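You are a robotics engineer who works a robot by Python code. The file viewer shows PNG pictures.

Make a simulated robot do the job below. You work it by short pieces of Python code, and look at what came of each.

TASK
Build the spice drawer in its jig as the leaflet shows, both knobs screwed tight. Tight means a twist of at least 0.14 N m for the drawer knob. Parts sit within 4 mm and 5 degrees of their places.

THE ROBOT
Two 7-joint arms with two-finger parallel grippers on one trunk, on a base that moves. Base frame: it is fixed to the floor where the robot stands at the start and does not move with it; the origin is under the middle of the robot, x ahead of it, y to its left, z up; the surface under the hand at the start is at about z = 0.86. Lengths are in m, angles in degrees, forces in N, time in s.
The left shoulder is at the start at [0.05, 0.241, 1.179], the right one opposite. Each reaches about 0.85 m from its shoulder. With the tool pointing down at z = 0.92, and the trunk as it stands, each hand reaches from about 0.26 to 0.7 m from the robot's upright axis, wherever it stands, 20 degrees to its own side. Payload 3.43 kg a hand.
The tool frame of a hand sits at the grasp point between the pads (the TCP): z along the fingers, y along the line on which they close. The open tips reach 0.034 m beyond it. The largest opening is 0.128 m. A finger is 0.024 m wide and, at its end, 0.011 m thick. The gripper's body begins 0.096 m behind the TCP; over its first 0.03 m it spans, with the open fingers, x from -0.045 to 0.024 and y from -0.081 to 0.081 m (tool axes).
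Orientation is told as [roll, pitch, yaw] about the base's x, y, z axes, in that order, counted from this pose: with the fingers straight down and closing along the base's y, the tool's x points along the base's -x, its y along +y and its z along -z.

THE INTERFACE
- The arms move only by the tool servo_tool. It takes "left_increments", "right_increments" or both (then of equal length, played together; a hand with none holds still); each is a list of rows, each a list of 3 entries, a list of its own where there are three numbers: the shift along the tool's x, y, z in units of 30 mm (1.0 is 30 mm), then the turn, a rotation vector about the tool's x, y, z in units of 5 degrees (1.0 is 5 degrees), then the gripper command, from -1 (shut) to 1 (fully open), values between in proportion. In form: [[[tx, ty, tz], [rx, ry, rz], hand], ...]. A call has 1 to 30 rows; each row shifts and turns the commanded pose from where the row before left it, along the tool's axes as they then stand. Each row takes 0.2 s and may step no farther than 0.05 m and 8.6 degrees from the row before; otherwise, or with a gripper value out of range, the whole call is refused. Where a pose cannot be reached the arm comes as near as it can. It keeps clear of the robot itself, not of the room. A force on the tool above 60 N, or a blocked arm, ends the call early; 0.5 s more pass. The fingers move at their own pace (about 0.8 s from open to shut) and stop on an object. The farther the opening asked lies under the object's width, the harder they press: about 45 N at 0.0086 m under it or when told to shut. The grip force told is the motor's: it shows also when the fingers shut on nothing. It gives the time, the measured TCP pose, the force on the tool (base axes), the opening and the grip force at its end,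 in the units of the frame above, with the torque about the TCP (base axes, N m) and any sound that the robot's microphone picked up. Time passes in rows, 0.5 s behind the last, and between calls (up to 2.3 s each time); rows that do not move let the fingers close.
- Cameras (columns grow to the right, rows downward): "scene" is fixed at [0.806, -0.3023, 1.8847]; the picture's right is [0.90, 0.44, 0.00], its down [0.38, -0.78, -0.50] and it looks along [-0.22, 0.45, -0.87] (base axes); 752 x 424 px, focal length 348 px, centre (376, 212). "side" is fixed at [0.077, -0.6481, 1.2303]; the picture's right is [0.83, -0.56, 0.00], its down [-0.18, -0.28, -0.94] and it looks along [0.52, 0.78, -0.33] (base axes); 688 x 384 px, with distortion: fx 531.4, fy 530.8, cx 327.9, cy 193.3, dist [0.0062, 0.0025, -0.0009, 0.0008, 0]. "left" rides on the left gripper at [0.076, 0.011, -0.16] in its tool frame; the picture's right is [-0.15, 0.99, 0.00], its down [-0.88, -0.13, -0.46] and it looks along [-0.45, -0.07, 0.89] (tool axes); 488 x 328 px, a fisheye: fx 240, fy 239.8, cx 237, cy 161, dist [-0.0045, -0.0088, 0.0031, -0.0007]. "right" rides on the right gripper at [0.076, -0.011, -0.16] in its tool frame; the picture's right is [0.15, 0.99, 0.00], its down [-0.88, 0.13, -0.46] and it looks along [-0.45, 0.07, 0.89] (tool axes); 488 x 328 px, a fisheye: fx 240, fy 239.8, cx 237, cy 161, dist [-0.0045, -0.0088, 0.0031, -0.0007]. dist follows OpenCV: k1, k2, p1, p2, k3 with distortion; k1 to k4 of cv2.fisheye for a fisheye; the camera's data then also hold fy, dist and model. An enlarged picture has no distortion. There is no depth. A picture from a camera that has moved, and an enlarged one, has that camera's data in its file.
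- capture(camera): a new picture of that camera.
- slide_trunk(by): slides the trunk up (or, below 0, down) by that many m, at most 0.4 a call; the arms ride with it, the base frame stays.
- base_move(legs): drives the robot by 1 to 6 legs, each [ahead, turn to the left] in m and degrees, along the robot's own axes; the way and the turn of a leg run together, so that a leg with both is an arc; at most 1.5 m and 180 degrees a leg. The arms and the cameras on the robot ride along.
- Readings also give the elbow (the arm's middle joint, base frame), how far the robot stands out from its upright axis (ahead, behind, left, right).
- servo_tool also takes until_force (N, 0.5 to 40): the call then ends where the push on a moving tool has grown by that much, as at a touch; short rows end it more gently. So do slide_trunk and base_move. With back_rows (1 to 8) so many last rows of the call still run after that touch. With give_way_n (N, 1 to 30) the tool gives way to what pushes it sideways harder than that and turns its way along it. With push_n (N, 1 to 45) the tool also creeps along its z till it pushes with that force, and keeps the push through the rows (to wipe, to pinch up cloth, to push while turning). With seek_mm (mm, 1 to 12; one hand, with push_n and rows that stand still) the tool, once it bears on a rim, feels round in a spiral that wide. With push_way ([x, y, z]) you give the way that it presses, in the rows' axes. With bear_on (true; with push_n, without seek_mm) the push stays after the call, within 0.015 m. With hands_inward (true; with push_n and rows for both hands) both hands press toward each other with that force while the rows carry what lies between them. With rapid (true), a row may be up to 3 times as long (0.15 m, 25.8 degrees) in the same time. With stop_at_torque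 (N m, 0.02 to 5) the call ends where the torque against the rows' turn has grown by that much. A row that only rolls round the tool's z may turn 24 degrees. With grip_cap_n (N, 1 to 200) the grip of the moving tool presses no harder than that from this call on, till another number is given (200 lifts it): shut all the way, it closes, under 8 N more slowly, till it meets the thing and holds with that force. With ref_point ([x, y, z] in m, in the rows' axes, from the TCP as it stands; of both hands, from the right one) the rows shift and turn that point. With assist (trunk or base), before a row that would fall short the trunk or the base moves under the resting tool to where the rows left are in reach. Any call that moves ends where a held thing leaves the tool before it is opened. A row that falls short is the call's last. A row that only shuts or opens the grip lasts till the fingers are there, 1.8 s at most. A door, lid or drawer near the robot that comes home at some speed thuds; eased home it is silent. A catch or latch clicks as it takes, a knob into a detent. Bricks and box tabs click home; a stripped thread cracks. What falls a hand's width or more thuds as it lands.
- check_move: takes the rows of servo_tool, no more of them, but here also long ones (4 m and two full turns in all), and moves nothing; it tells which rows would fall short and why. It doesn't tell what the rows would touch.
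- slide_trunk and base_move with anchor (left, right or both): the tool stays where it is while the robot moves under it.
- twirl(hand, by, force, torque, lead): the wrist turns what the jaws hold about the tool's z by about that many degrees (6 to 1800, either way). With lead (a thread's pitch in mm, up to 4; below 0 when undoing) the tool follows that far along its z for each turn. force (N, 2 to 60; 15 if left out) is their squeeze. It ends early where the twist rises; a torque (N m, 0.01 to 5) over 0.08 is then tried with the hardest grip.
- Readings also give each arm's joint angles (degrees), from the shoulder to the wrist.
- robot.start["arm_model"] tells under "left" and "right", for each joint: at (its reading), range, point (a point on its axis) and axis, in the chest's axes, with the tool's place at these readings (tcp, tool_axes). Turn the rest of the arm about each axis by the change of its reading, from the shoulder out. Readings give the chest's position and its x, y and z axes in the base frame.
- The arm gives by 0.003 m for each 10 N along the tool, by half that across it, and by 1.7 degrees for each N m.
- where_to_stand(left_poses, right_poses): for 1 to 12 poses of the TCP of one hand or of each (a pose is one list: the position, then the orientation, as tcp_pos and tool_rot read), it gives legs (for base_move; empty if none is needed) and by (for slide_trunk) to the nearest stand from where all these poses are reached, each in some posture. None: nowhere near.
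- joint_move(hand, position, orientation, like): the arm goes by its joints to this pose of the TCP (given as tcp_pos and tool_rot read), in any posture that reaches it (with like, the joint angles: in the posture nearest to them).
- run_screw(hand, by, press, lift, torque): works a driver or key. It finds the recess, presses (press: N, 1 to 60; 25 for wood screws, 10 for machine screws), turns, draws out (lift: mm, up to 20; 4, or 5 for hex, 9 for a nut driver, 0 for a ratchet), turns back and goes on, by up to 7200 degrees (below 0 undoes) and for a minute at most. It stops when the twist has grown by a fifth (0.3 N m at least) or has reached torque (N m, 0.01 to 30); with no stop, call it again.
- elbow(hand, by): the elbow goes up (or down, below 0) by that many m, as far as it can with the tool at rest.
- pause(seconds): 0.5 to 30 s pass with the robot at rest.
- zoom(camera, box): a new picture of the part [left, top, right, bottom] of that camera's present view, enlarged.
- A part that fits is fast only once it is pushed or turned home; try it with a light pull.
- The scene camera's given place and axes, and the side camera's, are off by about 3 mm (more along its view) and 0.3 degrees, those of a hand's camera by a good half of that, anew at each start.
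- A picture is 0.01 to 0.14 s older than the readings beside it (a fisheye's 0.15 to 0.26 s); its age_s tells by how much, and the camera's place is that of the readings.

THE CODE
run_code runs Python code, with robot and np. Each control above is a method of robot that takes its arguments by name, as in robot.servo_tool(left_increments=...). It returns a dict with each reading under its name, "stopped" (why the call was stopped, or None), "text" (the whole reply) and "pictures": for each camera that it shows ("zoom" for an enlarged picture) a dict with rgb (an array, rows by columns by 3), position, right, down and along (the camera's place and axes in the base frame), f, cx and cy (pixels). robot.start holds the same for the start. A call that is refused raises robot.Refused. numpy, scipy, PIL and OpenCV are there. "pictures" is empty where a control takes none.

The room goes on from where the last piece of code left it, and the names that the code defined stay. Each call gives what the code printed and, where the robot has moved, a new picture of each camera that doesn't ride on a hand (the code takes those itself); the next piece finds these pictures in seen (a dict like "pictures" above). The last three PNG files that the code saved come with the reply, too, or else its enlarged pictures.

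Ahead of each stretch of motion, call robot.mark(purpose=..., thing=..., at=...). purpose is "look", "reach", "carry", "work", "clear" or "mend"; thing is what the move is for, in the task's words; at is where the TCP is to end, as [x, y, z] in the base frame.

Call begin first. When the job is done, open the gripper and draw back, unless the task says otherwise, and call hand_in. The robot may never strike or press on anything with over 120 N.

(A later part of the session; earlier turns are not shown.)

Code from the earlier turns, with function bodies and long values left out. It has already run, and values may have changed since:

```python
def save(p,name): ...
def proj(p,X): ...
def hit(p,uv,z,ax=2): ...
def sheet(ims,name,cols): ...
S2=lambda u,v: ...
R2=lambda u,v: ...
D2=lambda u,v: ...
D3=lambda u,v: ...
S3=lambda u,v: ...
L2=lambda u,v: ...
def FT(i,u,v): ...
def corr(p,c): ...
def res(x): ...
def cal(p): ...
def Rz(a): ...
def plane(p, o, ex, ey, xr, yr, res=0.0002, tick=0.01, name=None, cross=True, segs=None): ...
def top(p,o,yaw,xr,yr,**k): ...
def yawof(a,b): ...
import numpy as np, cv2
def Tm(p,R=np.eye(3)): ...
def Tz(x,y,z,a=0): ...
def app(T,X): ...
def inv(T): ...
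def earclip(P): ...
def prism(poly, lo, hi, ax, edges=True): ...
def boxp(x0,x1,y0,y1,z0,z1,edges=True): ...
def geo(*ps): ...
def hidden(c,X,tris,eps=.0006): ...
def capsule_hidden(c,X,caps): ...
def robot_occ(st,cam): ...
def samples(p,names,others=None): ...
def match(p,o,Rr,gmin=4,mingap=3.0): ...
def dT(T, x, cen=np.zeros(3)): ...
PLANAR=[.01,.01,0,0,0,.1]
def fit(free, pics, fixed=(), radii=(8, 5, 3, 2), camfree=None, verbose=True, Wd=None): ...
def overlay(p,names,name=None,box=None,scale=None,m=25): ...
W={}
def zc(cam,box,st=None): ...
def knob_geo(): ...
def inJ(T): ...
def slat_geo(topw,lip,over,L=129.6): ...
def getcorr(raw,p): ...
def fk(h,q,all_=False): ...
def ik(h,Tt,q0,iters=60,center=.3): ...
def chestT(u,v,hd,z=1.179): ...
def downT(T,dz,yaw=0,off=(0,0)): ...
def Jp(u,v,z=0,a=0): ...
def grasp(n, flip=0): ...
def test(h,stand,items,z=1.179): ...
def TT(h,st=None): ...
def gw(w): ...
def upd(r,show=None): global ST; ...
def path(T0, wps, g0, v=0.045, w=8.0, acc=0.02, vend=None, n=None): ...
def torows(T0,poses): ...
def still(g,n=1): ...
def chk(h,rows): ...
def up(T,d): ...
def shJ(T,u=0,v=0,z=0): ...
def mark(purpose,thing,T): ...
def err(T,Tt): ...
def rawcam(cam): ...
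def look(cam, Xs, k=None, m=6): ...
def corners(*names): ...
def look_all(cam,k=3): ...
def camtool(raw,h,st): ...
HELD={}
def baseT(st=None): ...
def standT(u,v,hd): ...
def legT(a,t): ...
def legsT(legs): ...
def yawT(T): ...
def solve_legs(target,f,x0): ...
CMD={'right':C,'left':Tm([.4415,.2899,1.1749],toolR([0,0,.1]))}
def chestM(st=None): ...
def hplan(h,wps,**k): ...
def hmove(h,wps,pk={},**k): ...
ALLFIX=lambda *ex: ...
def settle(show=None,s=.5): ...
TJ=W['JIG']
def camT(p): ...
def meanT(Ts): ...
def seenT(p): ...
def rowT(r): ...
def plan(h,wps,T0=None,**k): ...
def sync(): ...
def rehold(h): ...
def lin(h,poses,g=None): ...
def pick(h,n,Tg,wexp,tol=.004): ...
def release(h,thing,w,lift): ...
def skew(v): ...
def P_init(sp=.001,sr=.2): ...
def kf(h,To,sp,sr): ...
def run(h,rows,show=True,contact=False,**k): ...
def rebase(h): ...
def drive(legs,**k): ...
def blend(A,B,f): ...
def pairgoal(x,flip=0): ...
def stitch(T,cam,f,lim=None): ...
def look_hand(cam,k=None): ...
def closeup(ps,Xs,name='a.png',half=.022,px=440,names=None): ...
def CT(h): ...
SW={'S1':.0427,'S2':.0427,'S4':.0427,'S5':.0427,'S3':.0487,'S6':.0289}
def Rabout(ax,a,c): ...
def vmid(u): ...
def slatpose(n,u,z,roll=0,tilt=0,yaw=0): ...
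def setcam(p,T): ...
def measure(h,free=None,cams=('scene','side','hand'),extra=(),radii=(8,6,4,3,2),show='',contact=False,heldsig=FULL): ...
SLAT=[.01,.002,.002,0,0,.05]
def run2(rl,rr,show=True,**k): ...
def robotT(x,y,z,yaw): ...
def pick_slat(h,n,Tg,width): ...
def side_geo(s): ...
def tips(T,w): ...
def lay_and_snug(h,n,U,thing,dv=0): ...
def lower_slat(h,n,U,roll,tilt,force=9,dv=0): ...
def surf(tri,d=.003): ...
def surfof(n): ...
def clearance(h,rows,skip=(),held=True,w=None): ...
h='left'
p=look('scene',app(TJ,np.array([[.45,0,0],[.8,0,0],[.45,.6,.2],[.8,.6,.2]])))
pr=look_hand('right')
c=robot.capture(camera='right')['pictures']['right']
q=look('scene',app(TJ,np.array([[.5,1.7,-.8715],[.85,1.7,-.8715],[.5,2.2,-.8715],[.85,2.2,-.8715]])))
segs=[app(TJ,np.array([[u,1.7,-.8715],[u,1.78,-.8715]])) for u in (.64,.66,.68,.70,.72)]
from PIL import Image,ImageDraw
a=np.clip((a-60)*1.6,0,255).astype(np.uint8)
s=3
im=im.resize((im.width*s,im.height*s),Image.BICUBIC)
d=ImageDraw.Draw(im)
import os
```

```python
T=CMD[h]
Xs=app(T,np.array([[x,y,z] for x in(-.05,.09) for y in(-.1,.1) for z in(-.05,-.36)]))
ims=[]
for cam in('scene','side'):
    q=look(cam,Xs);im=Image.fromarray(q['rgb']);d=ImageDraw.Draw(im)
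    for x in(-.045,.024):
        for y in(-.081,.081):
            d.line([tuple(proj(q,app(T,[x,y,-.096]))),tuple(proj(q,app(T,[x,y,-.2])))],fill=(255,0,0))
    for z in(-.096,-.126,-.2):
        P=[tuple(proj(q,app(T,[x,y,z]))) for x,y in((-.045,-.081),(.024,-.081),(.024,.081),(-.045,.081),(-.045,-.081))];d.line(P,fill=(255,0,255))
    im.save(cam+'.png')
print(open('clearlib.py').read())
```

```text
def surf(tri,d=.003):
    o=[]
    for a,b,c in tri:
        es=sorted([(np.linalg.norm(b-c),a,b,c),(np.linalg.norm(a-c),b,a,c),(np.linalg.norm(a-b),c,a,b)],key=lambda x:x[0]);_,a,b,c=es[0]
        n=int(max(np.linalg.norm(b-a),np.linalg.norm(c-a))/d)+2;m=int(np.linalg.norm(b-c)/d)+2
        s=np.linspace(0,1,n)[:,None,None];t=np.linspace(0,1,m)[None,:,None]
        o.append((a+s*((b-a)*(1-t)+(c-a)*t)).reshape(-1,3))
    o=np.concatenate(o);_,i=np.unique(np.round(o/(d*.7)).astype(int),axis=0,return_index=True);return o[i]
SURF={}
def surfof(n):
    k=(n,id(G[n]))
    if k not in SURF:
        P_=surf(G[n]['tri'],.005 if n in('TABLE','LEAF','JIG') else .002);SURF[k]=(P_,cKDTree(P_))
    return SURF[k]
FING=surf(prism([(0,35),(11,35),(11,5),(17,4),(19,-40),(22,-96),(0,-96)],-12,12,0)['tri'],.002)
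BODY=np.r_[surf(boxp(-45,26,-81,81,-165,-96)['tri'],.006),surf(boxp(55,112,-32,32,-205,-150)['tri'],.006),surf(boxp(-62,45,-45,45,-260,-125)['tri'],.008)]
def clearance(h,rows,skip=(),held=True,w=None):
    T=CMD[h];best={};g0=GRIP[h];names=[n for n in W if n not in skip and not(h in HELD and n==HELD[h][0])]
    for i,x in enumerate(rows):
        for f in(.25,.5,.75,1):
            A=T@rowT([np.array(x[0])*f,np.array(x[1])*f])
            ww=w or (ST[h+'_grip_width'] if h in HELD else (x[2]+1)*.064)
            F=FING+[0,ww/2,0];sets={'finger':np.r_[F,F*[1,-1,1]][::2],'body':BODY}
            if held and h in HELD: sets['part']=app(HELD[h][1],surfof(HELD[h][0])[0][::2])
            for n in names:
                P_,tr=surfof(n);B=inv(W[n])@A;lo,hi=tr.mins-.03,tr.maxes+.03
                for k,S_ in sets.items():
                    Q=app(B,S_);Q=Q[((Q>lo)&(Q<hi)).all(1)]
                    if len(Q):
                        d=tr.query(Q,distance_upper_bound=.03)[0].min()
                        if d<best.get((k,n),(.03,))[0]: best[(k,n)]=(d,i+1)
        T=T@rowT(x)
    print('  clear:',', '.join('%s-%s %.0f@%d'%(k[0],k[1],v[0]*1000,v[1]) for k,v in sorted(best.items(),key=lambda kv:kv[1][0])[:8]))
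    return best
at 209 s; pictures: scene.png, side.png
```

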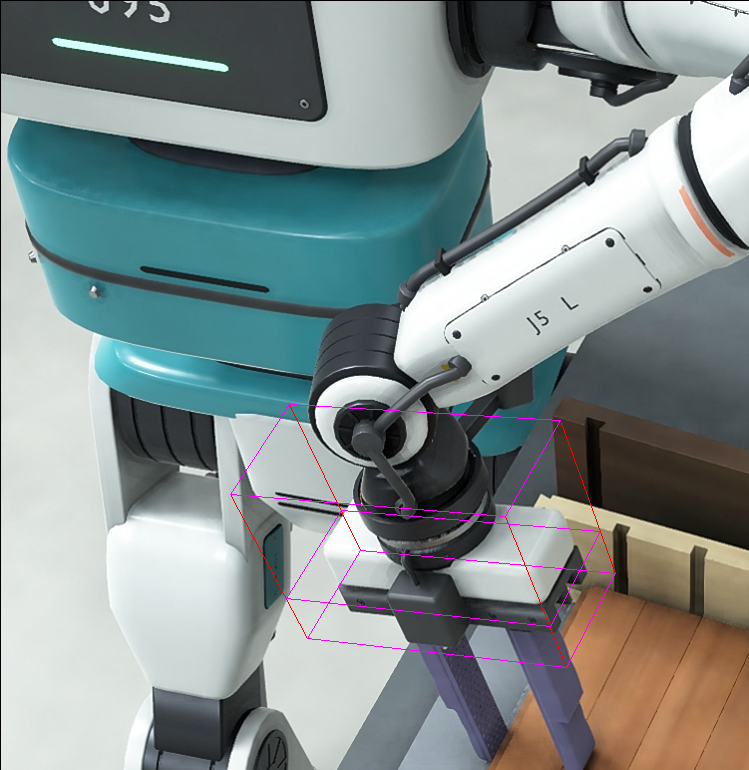

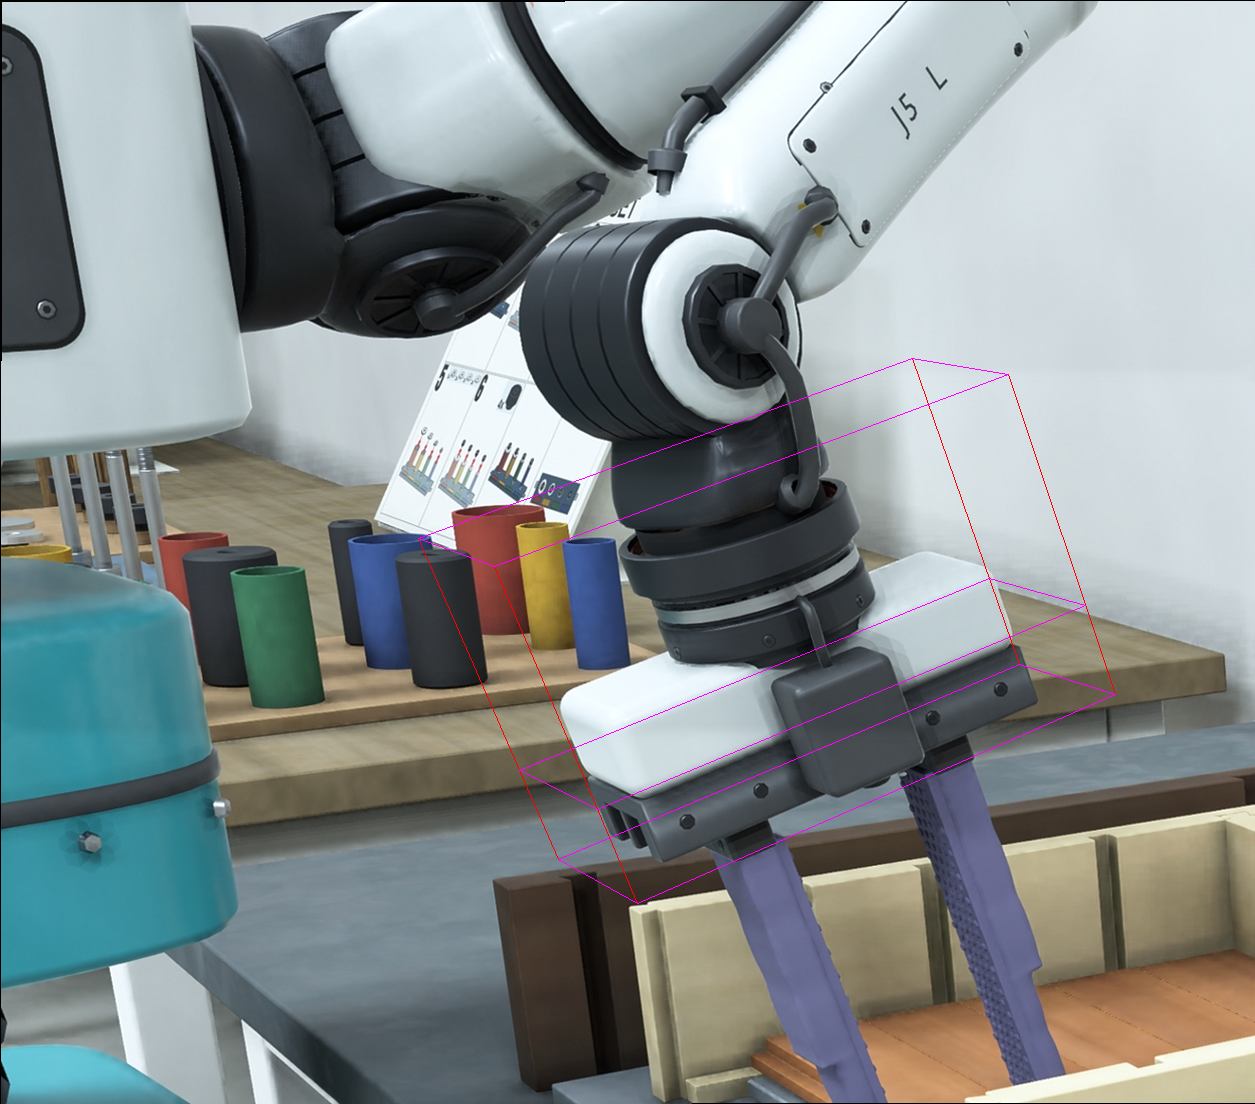

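```python
n='S6';Tg=W[n]@grasp(n,1);print(inJ(Tg))
T0=CMD[h].copy();g=gw(SW[n]+.013)
wps=[(shJ(T0,-4,0,5),.003,None),(shJ(T0,-4,0,100),.04,g),(shJ(Tg,-190,0,125),.06,g),(shJ(Tg,-10,0,85),.04,g),(up(Tg,.035),0,g)]
rows=plan(h,wps);print(len(rows));r=chk(h,rows);clearance(h,rows);print(r['text'])
```

```text
(array([569.95, 215.14,  22.96]), array([180.  ,   0.  ,  90.94]))
19
19 rows: every row is in reach
  clear: finger-S5 0@1, finger-JIG 3@1, finger-S4 5@1, finger-TABLE 20@1, finger-S2 23@1, finger-S6 26@19
every row is in reach
at 209 s; pictures: scene, side
```

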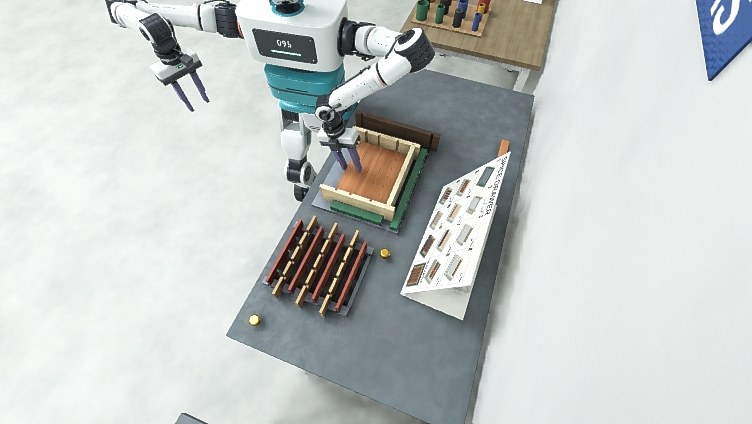

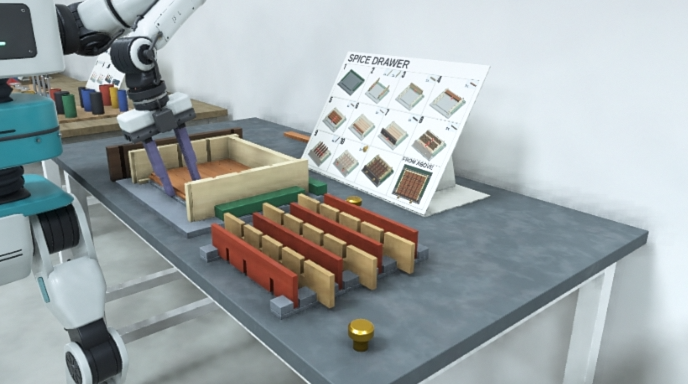

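```python
mark('reach','narrow last slat',Tg)
r=run(h,rows)
ps=measure(h,free={n:PLANAR})
print(inJ(W[n]))
overlay(ps[1],[n],'a.png');overlay(ps[2],[n,'FR'],'b.png')
```

```text
t 213.4 left [0.8684, 0.6079, 0.93] [0.2, 0.2, -84.3] F [0.3, 0.1, 0.0] M [-0.03, -0.02, -0.02] w 0.0426 0.1 q [-50.7, 75.6, 65.6, 56.8, 74.4, -96.6, -53.2]
  > left joints allow a turn about the tool's z of: [120.0, -230.0]
  > stops so far: 1
  reading - aim [ 0.36 -0.58  0.5 ] [ 0.2  -0.2  -0.33]
S6 d [-0.2  -0.24  0.  ] [ 0.    0.   -0.11] sd [0.15 0.31 0.  ] [0.   0.   0.07] scene:12/0.08 side:134/0.28 left:182/0.33
left d [-0.43  0.1   0.38] [-0.03 -0.04 -0.12] sd [0.36 0.53 0.37] [0.09 0.08 0.08] S6:182/0.33 FR:3/1.51 JIG:51/1.07
left seen - aim [-0.95  0.56  1.32] [ 0.12 -0.3  -0.33]
S6 to goal [524.68 215.16 -19.64] [0.   0.   0.83]
(array([584.18, 215.16, -12.04]), array([0.  , 0.  , 0.83]))
at 214 s; pictures: scene, side, a.png, b.png
```

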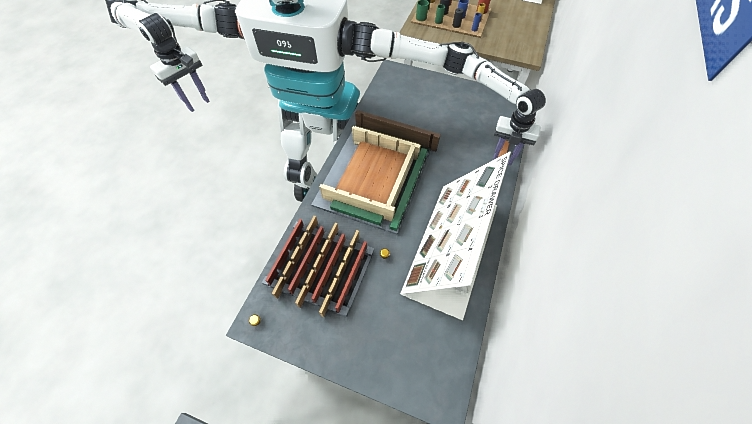

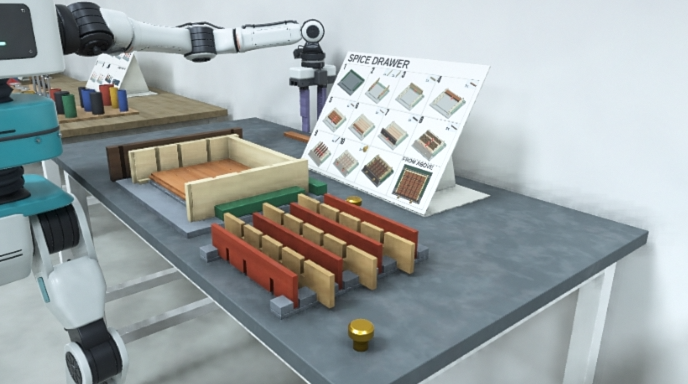

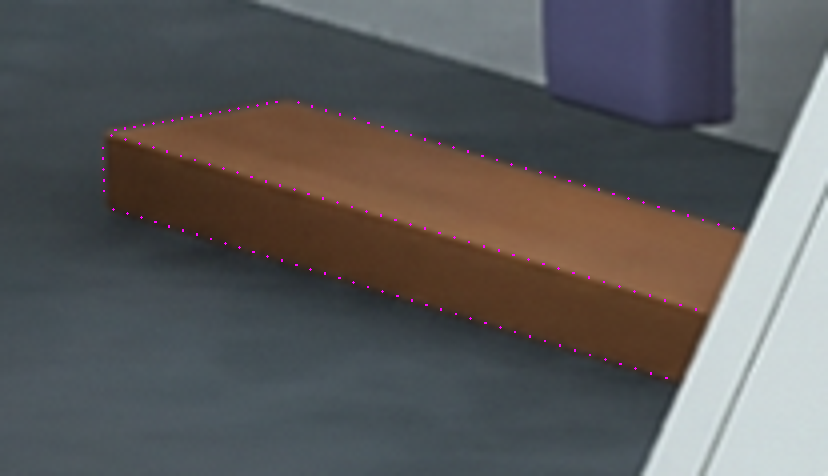

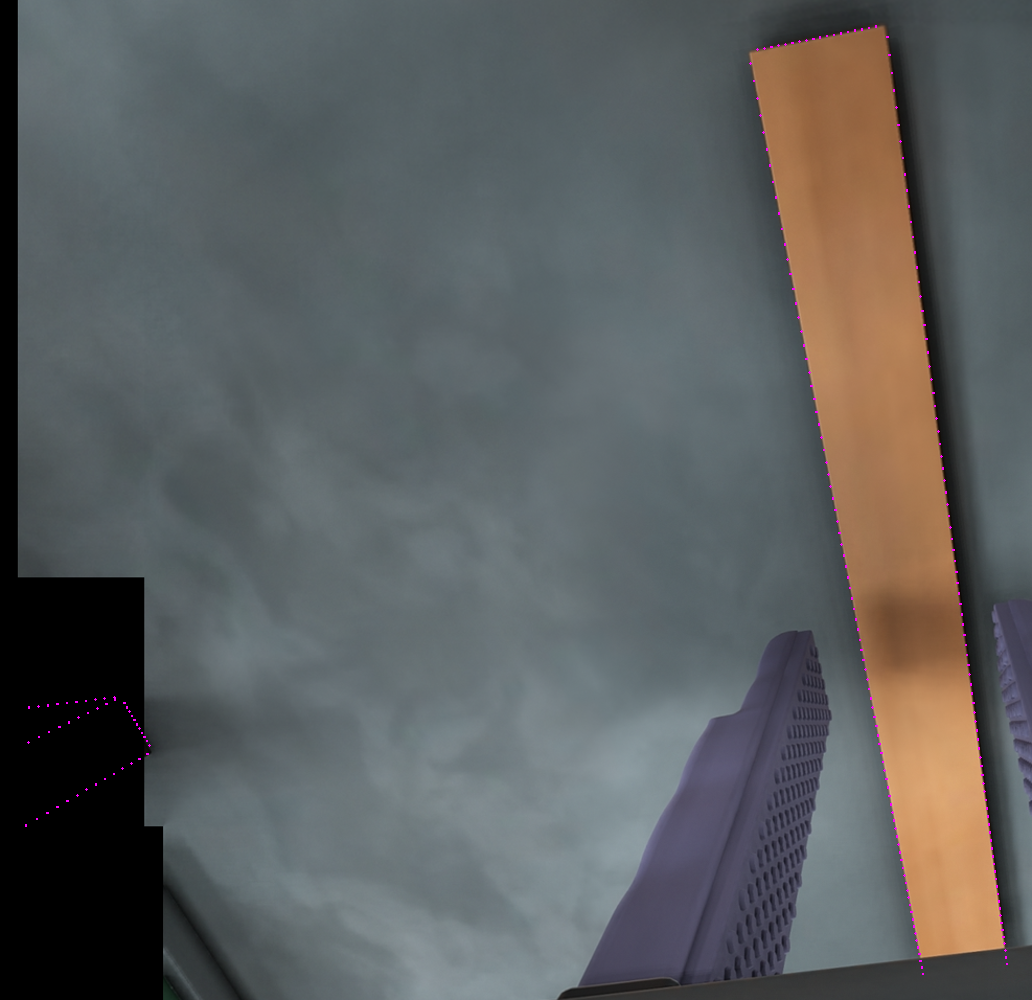

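```python
Tg=W[n]@grasp(n,1)
ok=pick_slat(h,n,Tg,SW[n]);print(ok)
if ok:
    U=59.5
    wps=[(up(W[n],.025),.01),(shJ(W[n],-40,10,80),.03),(shJ(W[n],-215,5,125),.06),(slatpose(n,U,122,8,20),.015),(slatpose(n,U,96,8,20),0)]
    rows=hplan(h,wps);print(len(rows));r=chk(h,rows[:30]);clearance(h,rows)
```

```text
t 215.0 left [0.8696, 0.6075, 0.9001] [0.2, 0.1, -84.3] F [-0.4, -0.5, -0.2] M [0.02, 0.01, -0.03] w 0.0426 0.2 q [-45.0, 74.6, 56.5, 55.5, 75.0, -92.3, -53.6]
  > left joints allow a turn about the tool's z of: [120.0, -230.0]
  > stops so far: 1
  reading - aim [ 1.74 -0.9  -1.4 ] [ 0.1  -0.2  -0.22]
t 216.7 left [0.8692, 0.6071, 0.8941] [0.3, 0.1, -84.3] F [0.1, -0.4, 0.5] M [0.0, 0.04, -0.04] w 0.0426 0.4 q [-44.7, 74.4, 55.2, 55.3, 75.4, -91.3, -53.6]
STOPPED stopped in row 6 (left hand): the force on the tool changed by as much as was asked; the commanded pose now lies on the row's line, as far along as the tool got
  > left joints allow a turn about the tool's z of: [110.0, -230.0]
  > stops so far: 1
  > stopped in row 6 (left hand): the force on the tool changed by as much as was asked; the commanded pose now lies on the row's line, as far along as the tool got
  reading - aim [ 1.3  -1.26  0.  ] [ 0.1  -0.3  -0.22]
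touch at (array([-0. , -0. , -0.4]), array([-0., -0.,  0.]))
t 217.4 left [0.8692, 0.6072, 0.8944] [0.2, 0.0, -84.3] F [-0.2, 0.6, -0.2] M [-0.05, 0.01, -0.03] w 0.0277 44.5 q [-44.6, 74.4, 55.4, 55.3, 75.3, -91.4, -53.7]
  > left joints allow a turn about the tool's z of: [110.0, -230.0]
  > stops so far: 1
  reading - aim [ 1.31 -1.16  0.3 ] [ 0.   -0.2  -0.22]
grip 0.0277
True
18
18 rows: left hand would fall short: row 11, 12, 13, 14, 15, 16, 17, 18 (row 11: the arm would meet the robot's body; short by 0.032 m and 2.0 degrees; another posture of the arm reaches the last pose; with assist the robot looks for a place from which the rows are in reach)
  clear: part-TABLE 3@1, finger-TABLE 4@1, part-SR 10@18
at 217 s; pictures: scene, side
```

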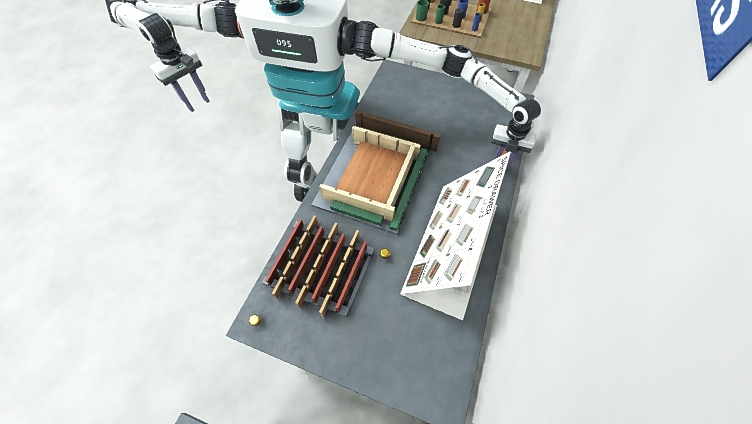

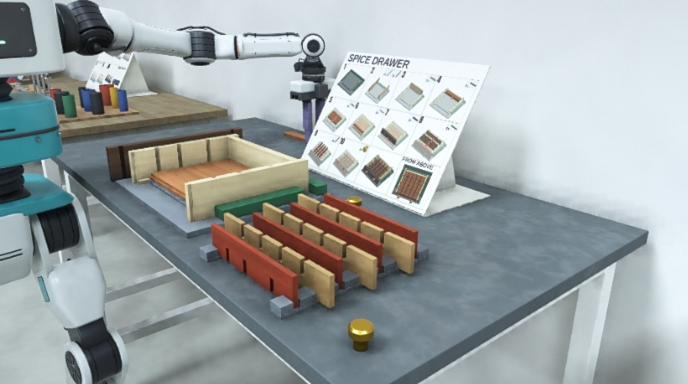

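```python
def tryp(wps,**k):
    rows=hplan(h,wps,**k);print(len(rows),end=' ');r=chk(h,rows[:30]);return rows
base=[(up(W[n],.025),.01),(shJ(W[n],-40,10,80),.03),(shJ(W[n],-215,5,125),.06)]
for via in [slatpose(n,U+120,122,0,0),slatpose(n,U+80,118,4,5),shJ(slatpose(n,U+120,122,0,0),0,-20,0),slatpose(n,U+160,112,0,0)]:
    for vv in (.045,.035):
        rows=tryp(base+[(via,.05),(slatpose(n,U,116,8,20),.012),(slatpose(n,U,96,8,20),0)],v=vv)
```

```text
19 19 rows: every row is in reach
22 22 rows: every row is in reach
19 19 rows: every row is in reach
22 22 rows: every row is in reach
19 19 rows: every row is in reach
23 23 rows: every row is in reach
19 19 rows: every row is in reach
23 23 rows: every row is in reach
at 217 s; pictures: scene, side
```

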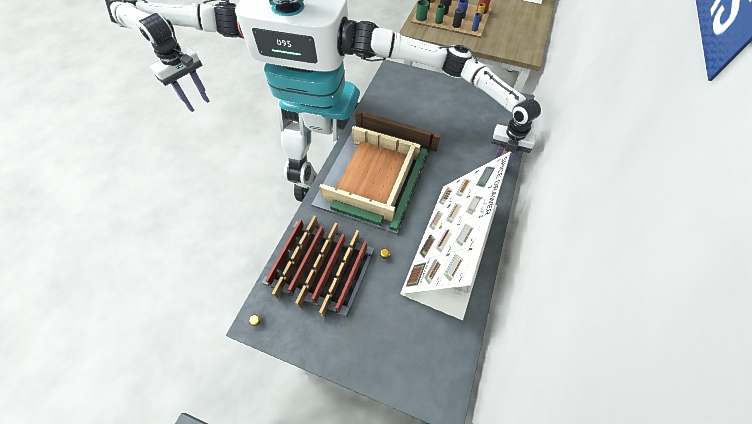

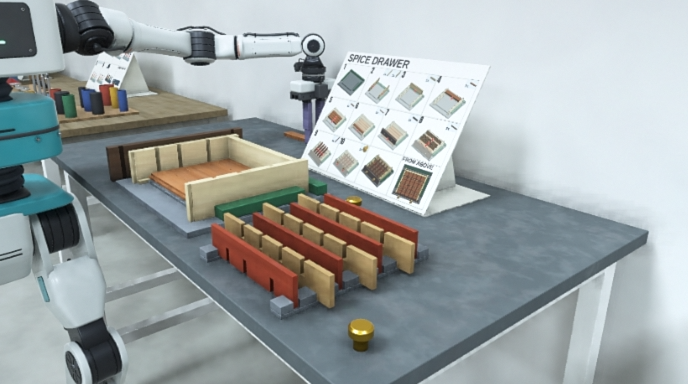

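```python
wps=base+[(slatpose(n,U+120,120,0,0),.05),(slatpose(n,U,116,8,20),.012),(slatpose(n,U,96,8,20),0)]
rows=tryp(wps,v=.04);clearance(h,rows)
A=inv(HELD[h][1]);r2=torows(slatpose(n,U,96,8,20)@A,[(slatpose(n,U,z,ro,20)@A,-1) for z,ro in((70,8),(44,8),(25,3),(15,0),(4,0))])
r=chk(h,rows+r2)
if 'every row' in r['text']:
    mark('carry','narrow last slat',slatpose(n,U,8,0,20)@A)
    r=run(h,rows);sync()
    ps=measure(h,extra=['SL','SR'])
    print('err',err(W[n],slatpose(n,U,96,8,20)))
    overlay(ps[0],[n,'SL','SR','S5'],'a.png');overlay(ps[2],[n,'SL','SR','S5'],'b.png')
```

```text
20 20 rows: every row is in reach
  clear: part-TABLE 3@1, finger-TABLE 4@1, part-SR 10@20
25 rows: every row is in reach
t 221.8 left [0.3524, 0.3411, 1.0068] [20.0, 7.6, -82.3] F [-0.3, -0.7, 0.1] M [0.0, 0.0, 0.02] w 0.0277 45.0 q [-55.2, 146.7, 58.6, 119.4, 110.9, -89.4, 67.9]
  > left joints allow a turn about the tool's z of: [240.0, -100.0]
  > stops so far: 1
  reading - aim [ 0.5  -0.59  1.24] [ 0.08  0.18 -0.13]
S6 d [-0.14 -0.38  1.75] [ 0.04 -0.5   0.11] sd [0.04 0.06 0.1 ] [0.05 0.26 0.04] scene:264/0.30 side:217/0.52 left:101/0.59
left d [ 0.02 -0.09 -0.04] [0.02 0.01 0.  ] sd [0.11 0.11 0.06] [0.02 0.02 0.01] S6:101/0.59 SR:113/0.51 SL:391/0.85 BK:208/0.35 FR:146/0.87 S1:22/1.08 S2:11/1.32 S3:113/0.53 S4:10/0.85 S5:1/
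left seen - aim [ 0.11 -0.71  0.21] [ 0.06  0.12 -0.13]
S6 to goal [ -1.9   -0.96 100.2 ] [  7.98 -20.36   1.4 ]
err (array([-0.15, -1.15,  1.87]), array([ 0.07, -0.39, -0.01]))
at 222 s; pictures: scene, side, a.png, b.png
```

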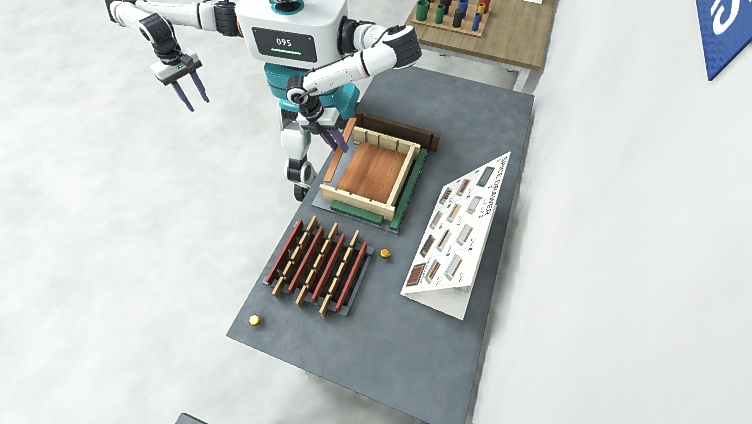

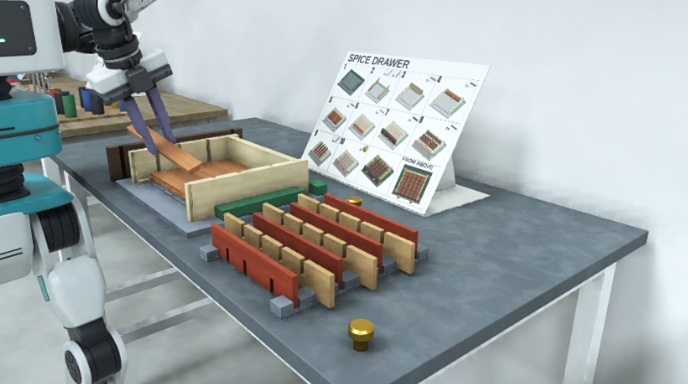

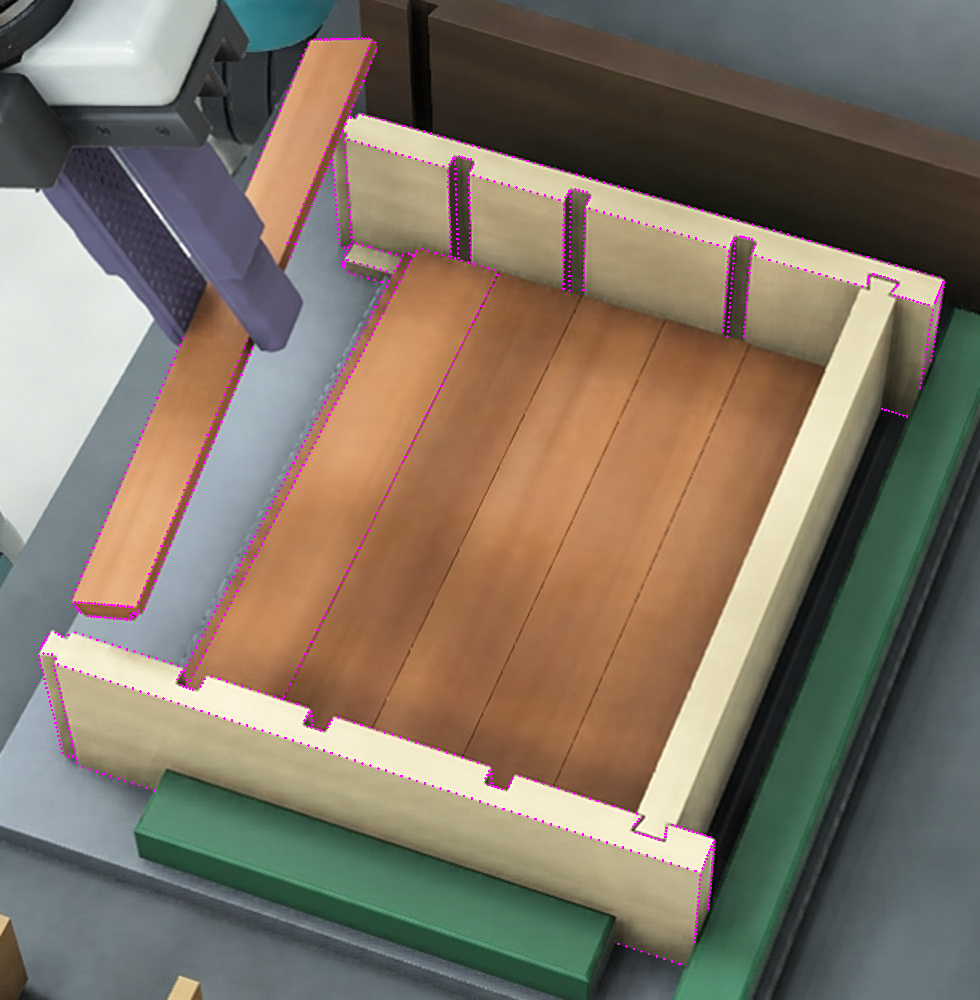

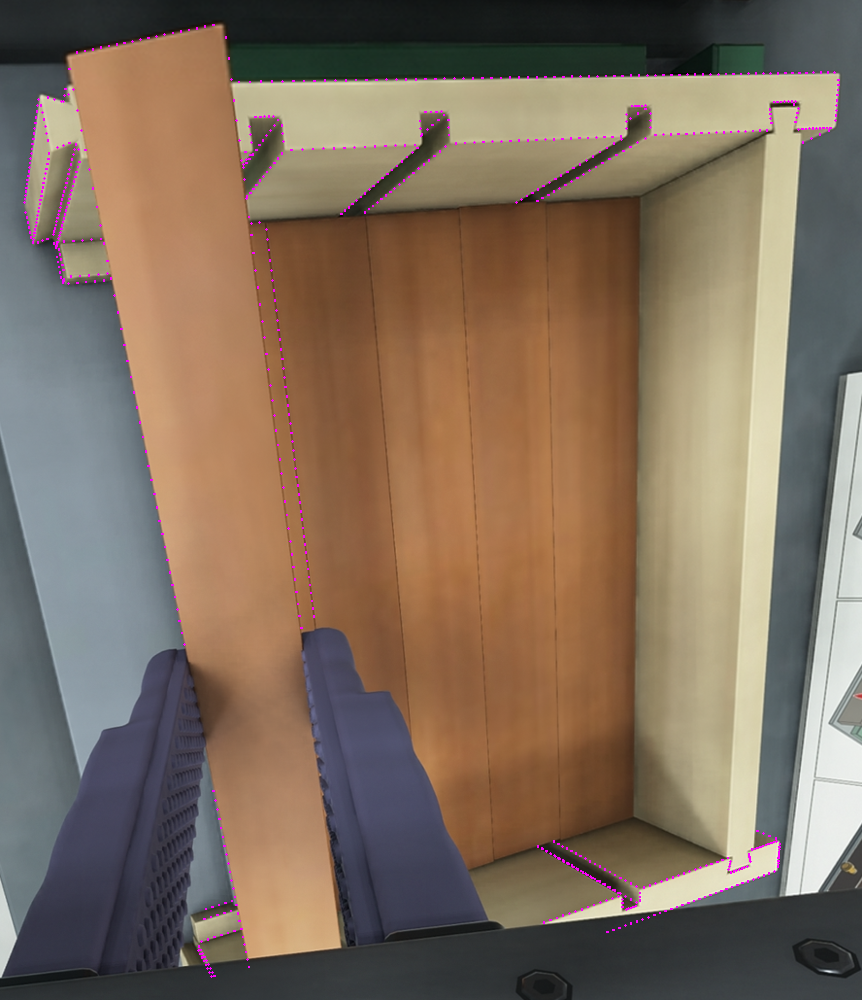

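```python
print(tips(slatpose(n,U,8,0,20)@inv(HELD[h][1]),SW[n]))
lower_slat(h,n,U+.3,8,20,dv=0.3)
ps=measure(h,contact=True)
print('err',err(W[n],slatpose(n,U,8,0,20)),tips(CMD[h],SW[n]))
overlay(ps[0],[n,'SL','SR','S5'],'a.png');overlay(ps[2],[n,'SL','SR','S5'],'b.png')
```

```text
[array([57.7,  0.4, 17.6]), array([30.5,  0.4,  7.9])]
19 rows: every row is in reach
t 227.7 left [0.3531, 0.3468, 0.9173] [19.3, -0.2, -84.8] F [-0.8, 0.3, 0.0] M [-0.06, 0.0, -0.02] w 0.0277 45.0 q [-65.0, 146.5, 53.0, 127.5, 90.2, -78.9, 80.2]
STOPPED stopped in row 19 (left hand): the force on the tool changed by as much as was asked; the commanded pose now lies on the row's line, as far along as the tool got
  > left joints allow a turn about the tool's z of: [250.0, -90.0]
  > stops so far: 1
  > stopped in row 19 (left hand): the force on the tool changed by as much as was asked; the commanded pose now lies on the row's line, as far along as the tool got
  reading - aim [ 0.99 -0.44  0.  ] [-0.16  0.29  0.14]
(array([-0.  ,  0.3 ,  0.46]), array([-0., -0., -0.]))
S6 d [-0.07  0.44 -0.35] [-0.01  0.17  0.15] sd [0.06 0.06 0.14] [0.06 0.34 0.04] scene:180/0.40 side:136/0.55 left:114/0.75
left d [ 0.04  0.06 -0.03] [-0.01  0.01  0.  ] sd [0.1  0.1  0.07] [0.02 0.02 0.03] S6:114/0.75 SR:7/1.25 SL:209/1.19 BK:30/0.66 S1:18/0.69 S2:11/1.14 S3:113/0.57 S4:7/2.16 S5:64/0.90
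left seen - aim [ 0.47 -1.23 -0.23] [-0.04  0.39  0.18]
S6 to goal [-1.2  -0.92  9.95] [  0.02 -19.44   0.34]
err (array([ 0.54, -0.45, -0.34]), array([-0.04,  0.56,  0.33])) [array([58. ,  0.7, 18.1]), array([30.8,  0.7,  8.4])]
at 228 s; pictures: scene, side, a.png, b.png
```

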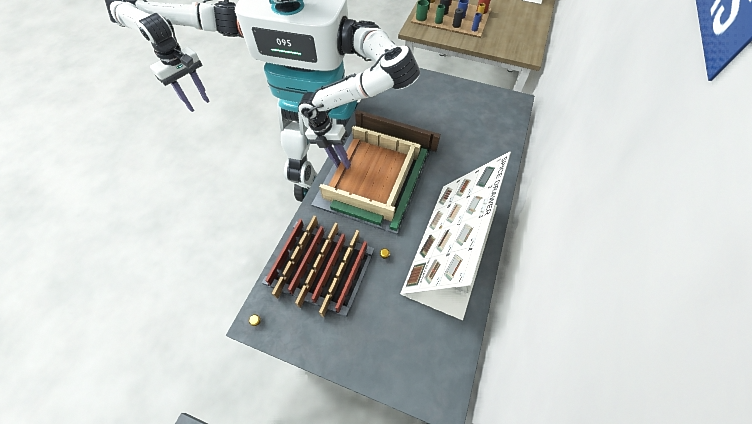

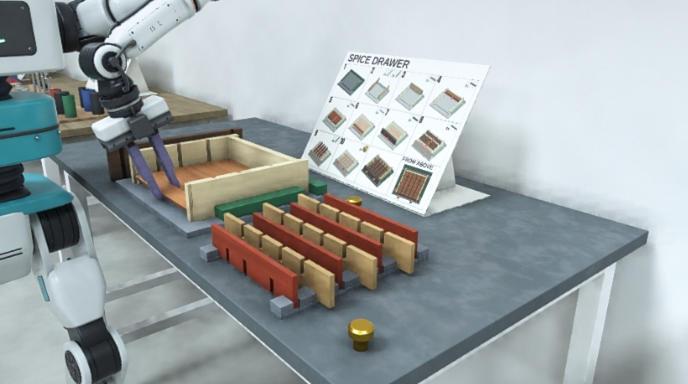

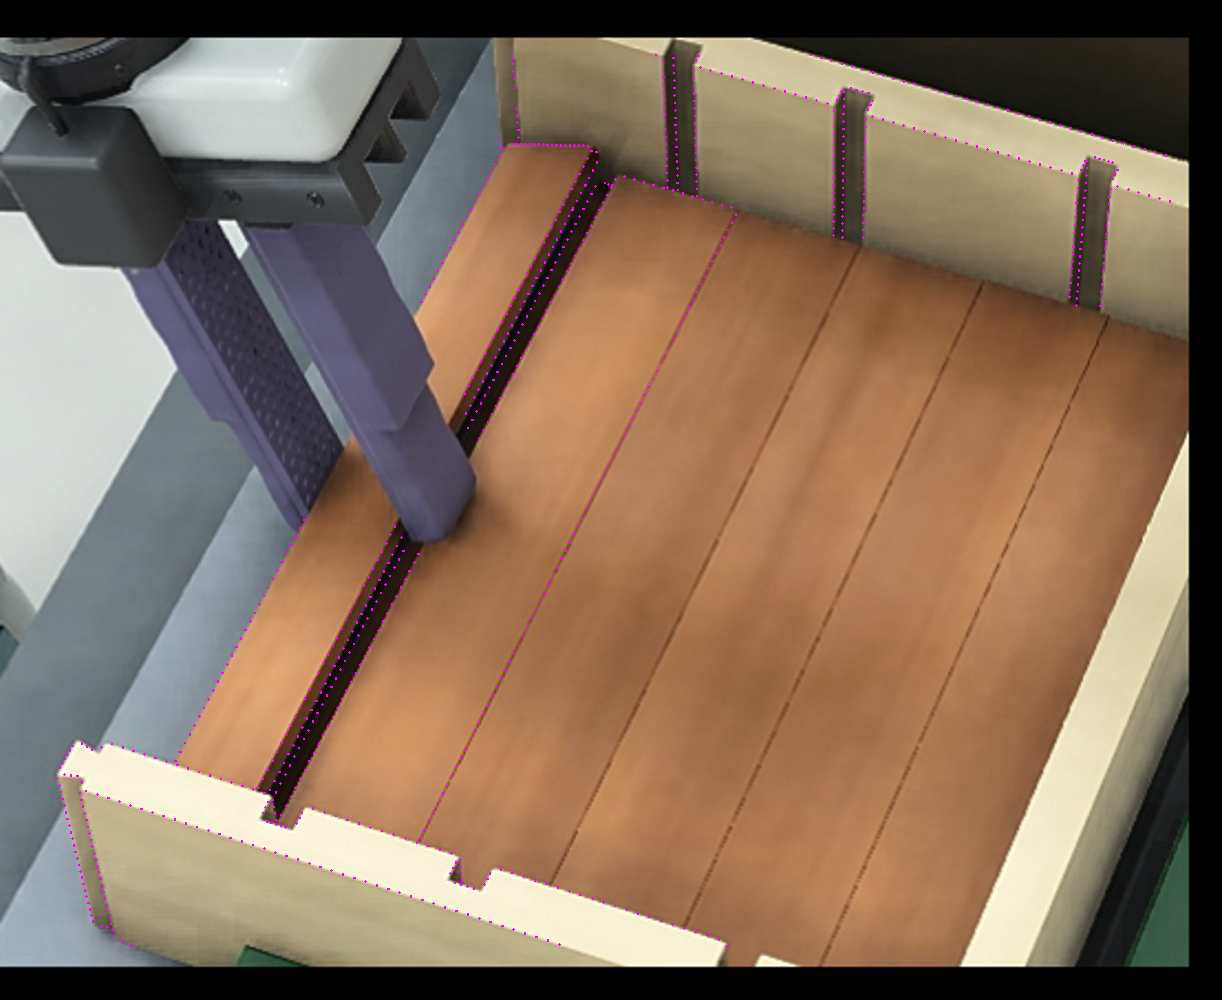

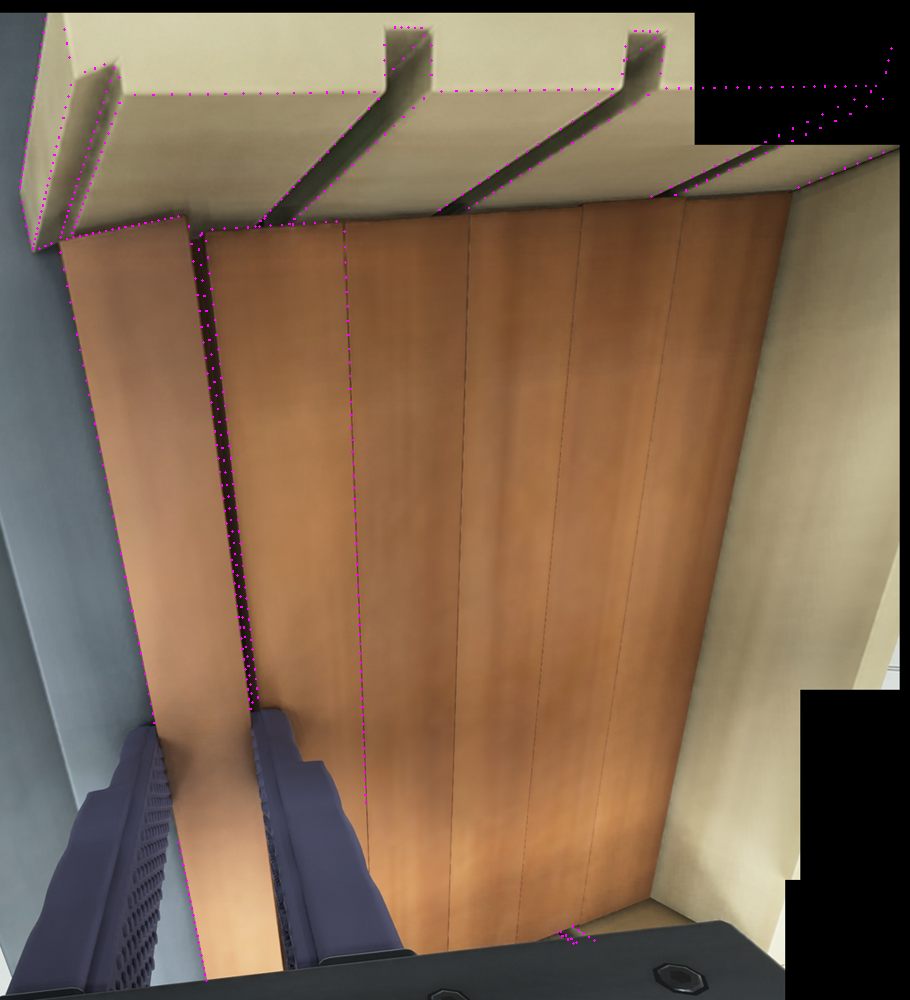

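```python
T0=CMD[h].copy();g=gw(SW[n]+.005);HELD.pop(h)
mark('work','narrow last slat',shJ(T0,4,0,3.5))
r=run(h,still(g)+torows(T0,[(shJ(T0,-.5,0,3.5),g)]),contact=True)
T0=CMD[h].copy()
r=run(h,torows(T0,[(shJ(T0,u,0,0),g) for u in(1.5,3,4.5,6,7.5,9,10.5)]),until_force=4,contact=True)
print('pushed',err(CMD[h],T0)[0]);W[n]=slatpose(n,61.2,8)
ps=measure(h,free={n:SLAT},contact=True)
print(inJ(W[n]))
overlay(ps[0],[n,'SL','SR','S5'],'a.png');overlay(ps[2],[n,'SL','SR','S5'],'b.png');overlay(ps[1],[n,'SL','SR','S5'],'c.png')
```

```text
t 229.4 left [0.3528, 0.346, 0.9205] [19.5, 0.0, -84.8] F [-0.3, 0.4, -0.2] M [0.02, 0.02, 0.02] w 0.0344 0.1 q [-64.6, 146.7, 53.2, 127.5, 90.8, -79.3, 80.2]
  > left joints allow a turn about the tool's z of: [250.0, -90.0]
  > stops so far: 1
  reading - aim [ 1.12 -1.21 -0.3 ] [0.04 0.09 0.14]
t 231.2 left [0.3579, 0.3463, 0.9203] [19.0, -0.1, -85.0] F [-1.8, -0.3, 0.2] M [-0.02, 0.04, 0.0] w 0.0344 0.8 q [-64.1, 145.5, 52.7, 127.8, 90.4, -79.0, 79.2]
STOPPED stopped in row 6 (left hand): the force on the tool changed by as much as was asked; the commanded pose now lies on the row's line, as far along as the tool got
  > left joints allow a turn about the tool's z of: [250.0, -90.0]
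  > stops so far: 1
  > stopped in row 6 (left hand): the force on the tool changed by as much as was asked; the commanded pose now lies on the row's line, as far along as the tool got
  reading - aim [ 0.   -1.36 -0.5 ] [-0.06  0.59 -0.06]
pushed [6.23 0.   0.  ]
S6 d [ 0.39 -0.66 -0.09] [0.   0.   0.05] sd [0.05 0.07 0.08] [0.   0.   0.03] scene:99/0.34 side:137/0.45 left:173/0.34
left d [ 0.07 -0.13  0.09] [ 0.02 -0.02  0.02] sd [0.1  0.09 0.07] [0.02 0.02 0.02] S6:173/0.34 SR:10/0.79 SL:239/1.19 BK:56/0.71 S1:18/0.69 S2:12/1.05 S3:113/0.55 S4:7/1.62 S5:33/1.06
left seen - aim [-0.84 -1.78 -0.37] [-0.1   0.47  0.11]
S6 to goal [ 2.03 -1.16  0.31] [0.   0.   0.05]
(array([61.53, -1.16,  7.91]), array([0.  , 0.  , 0.05]))
at 232 s; pictures: scene, side, a.png, b.png, c.png
```

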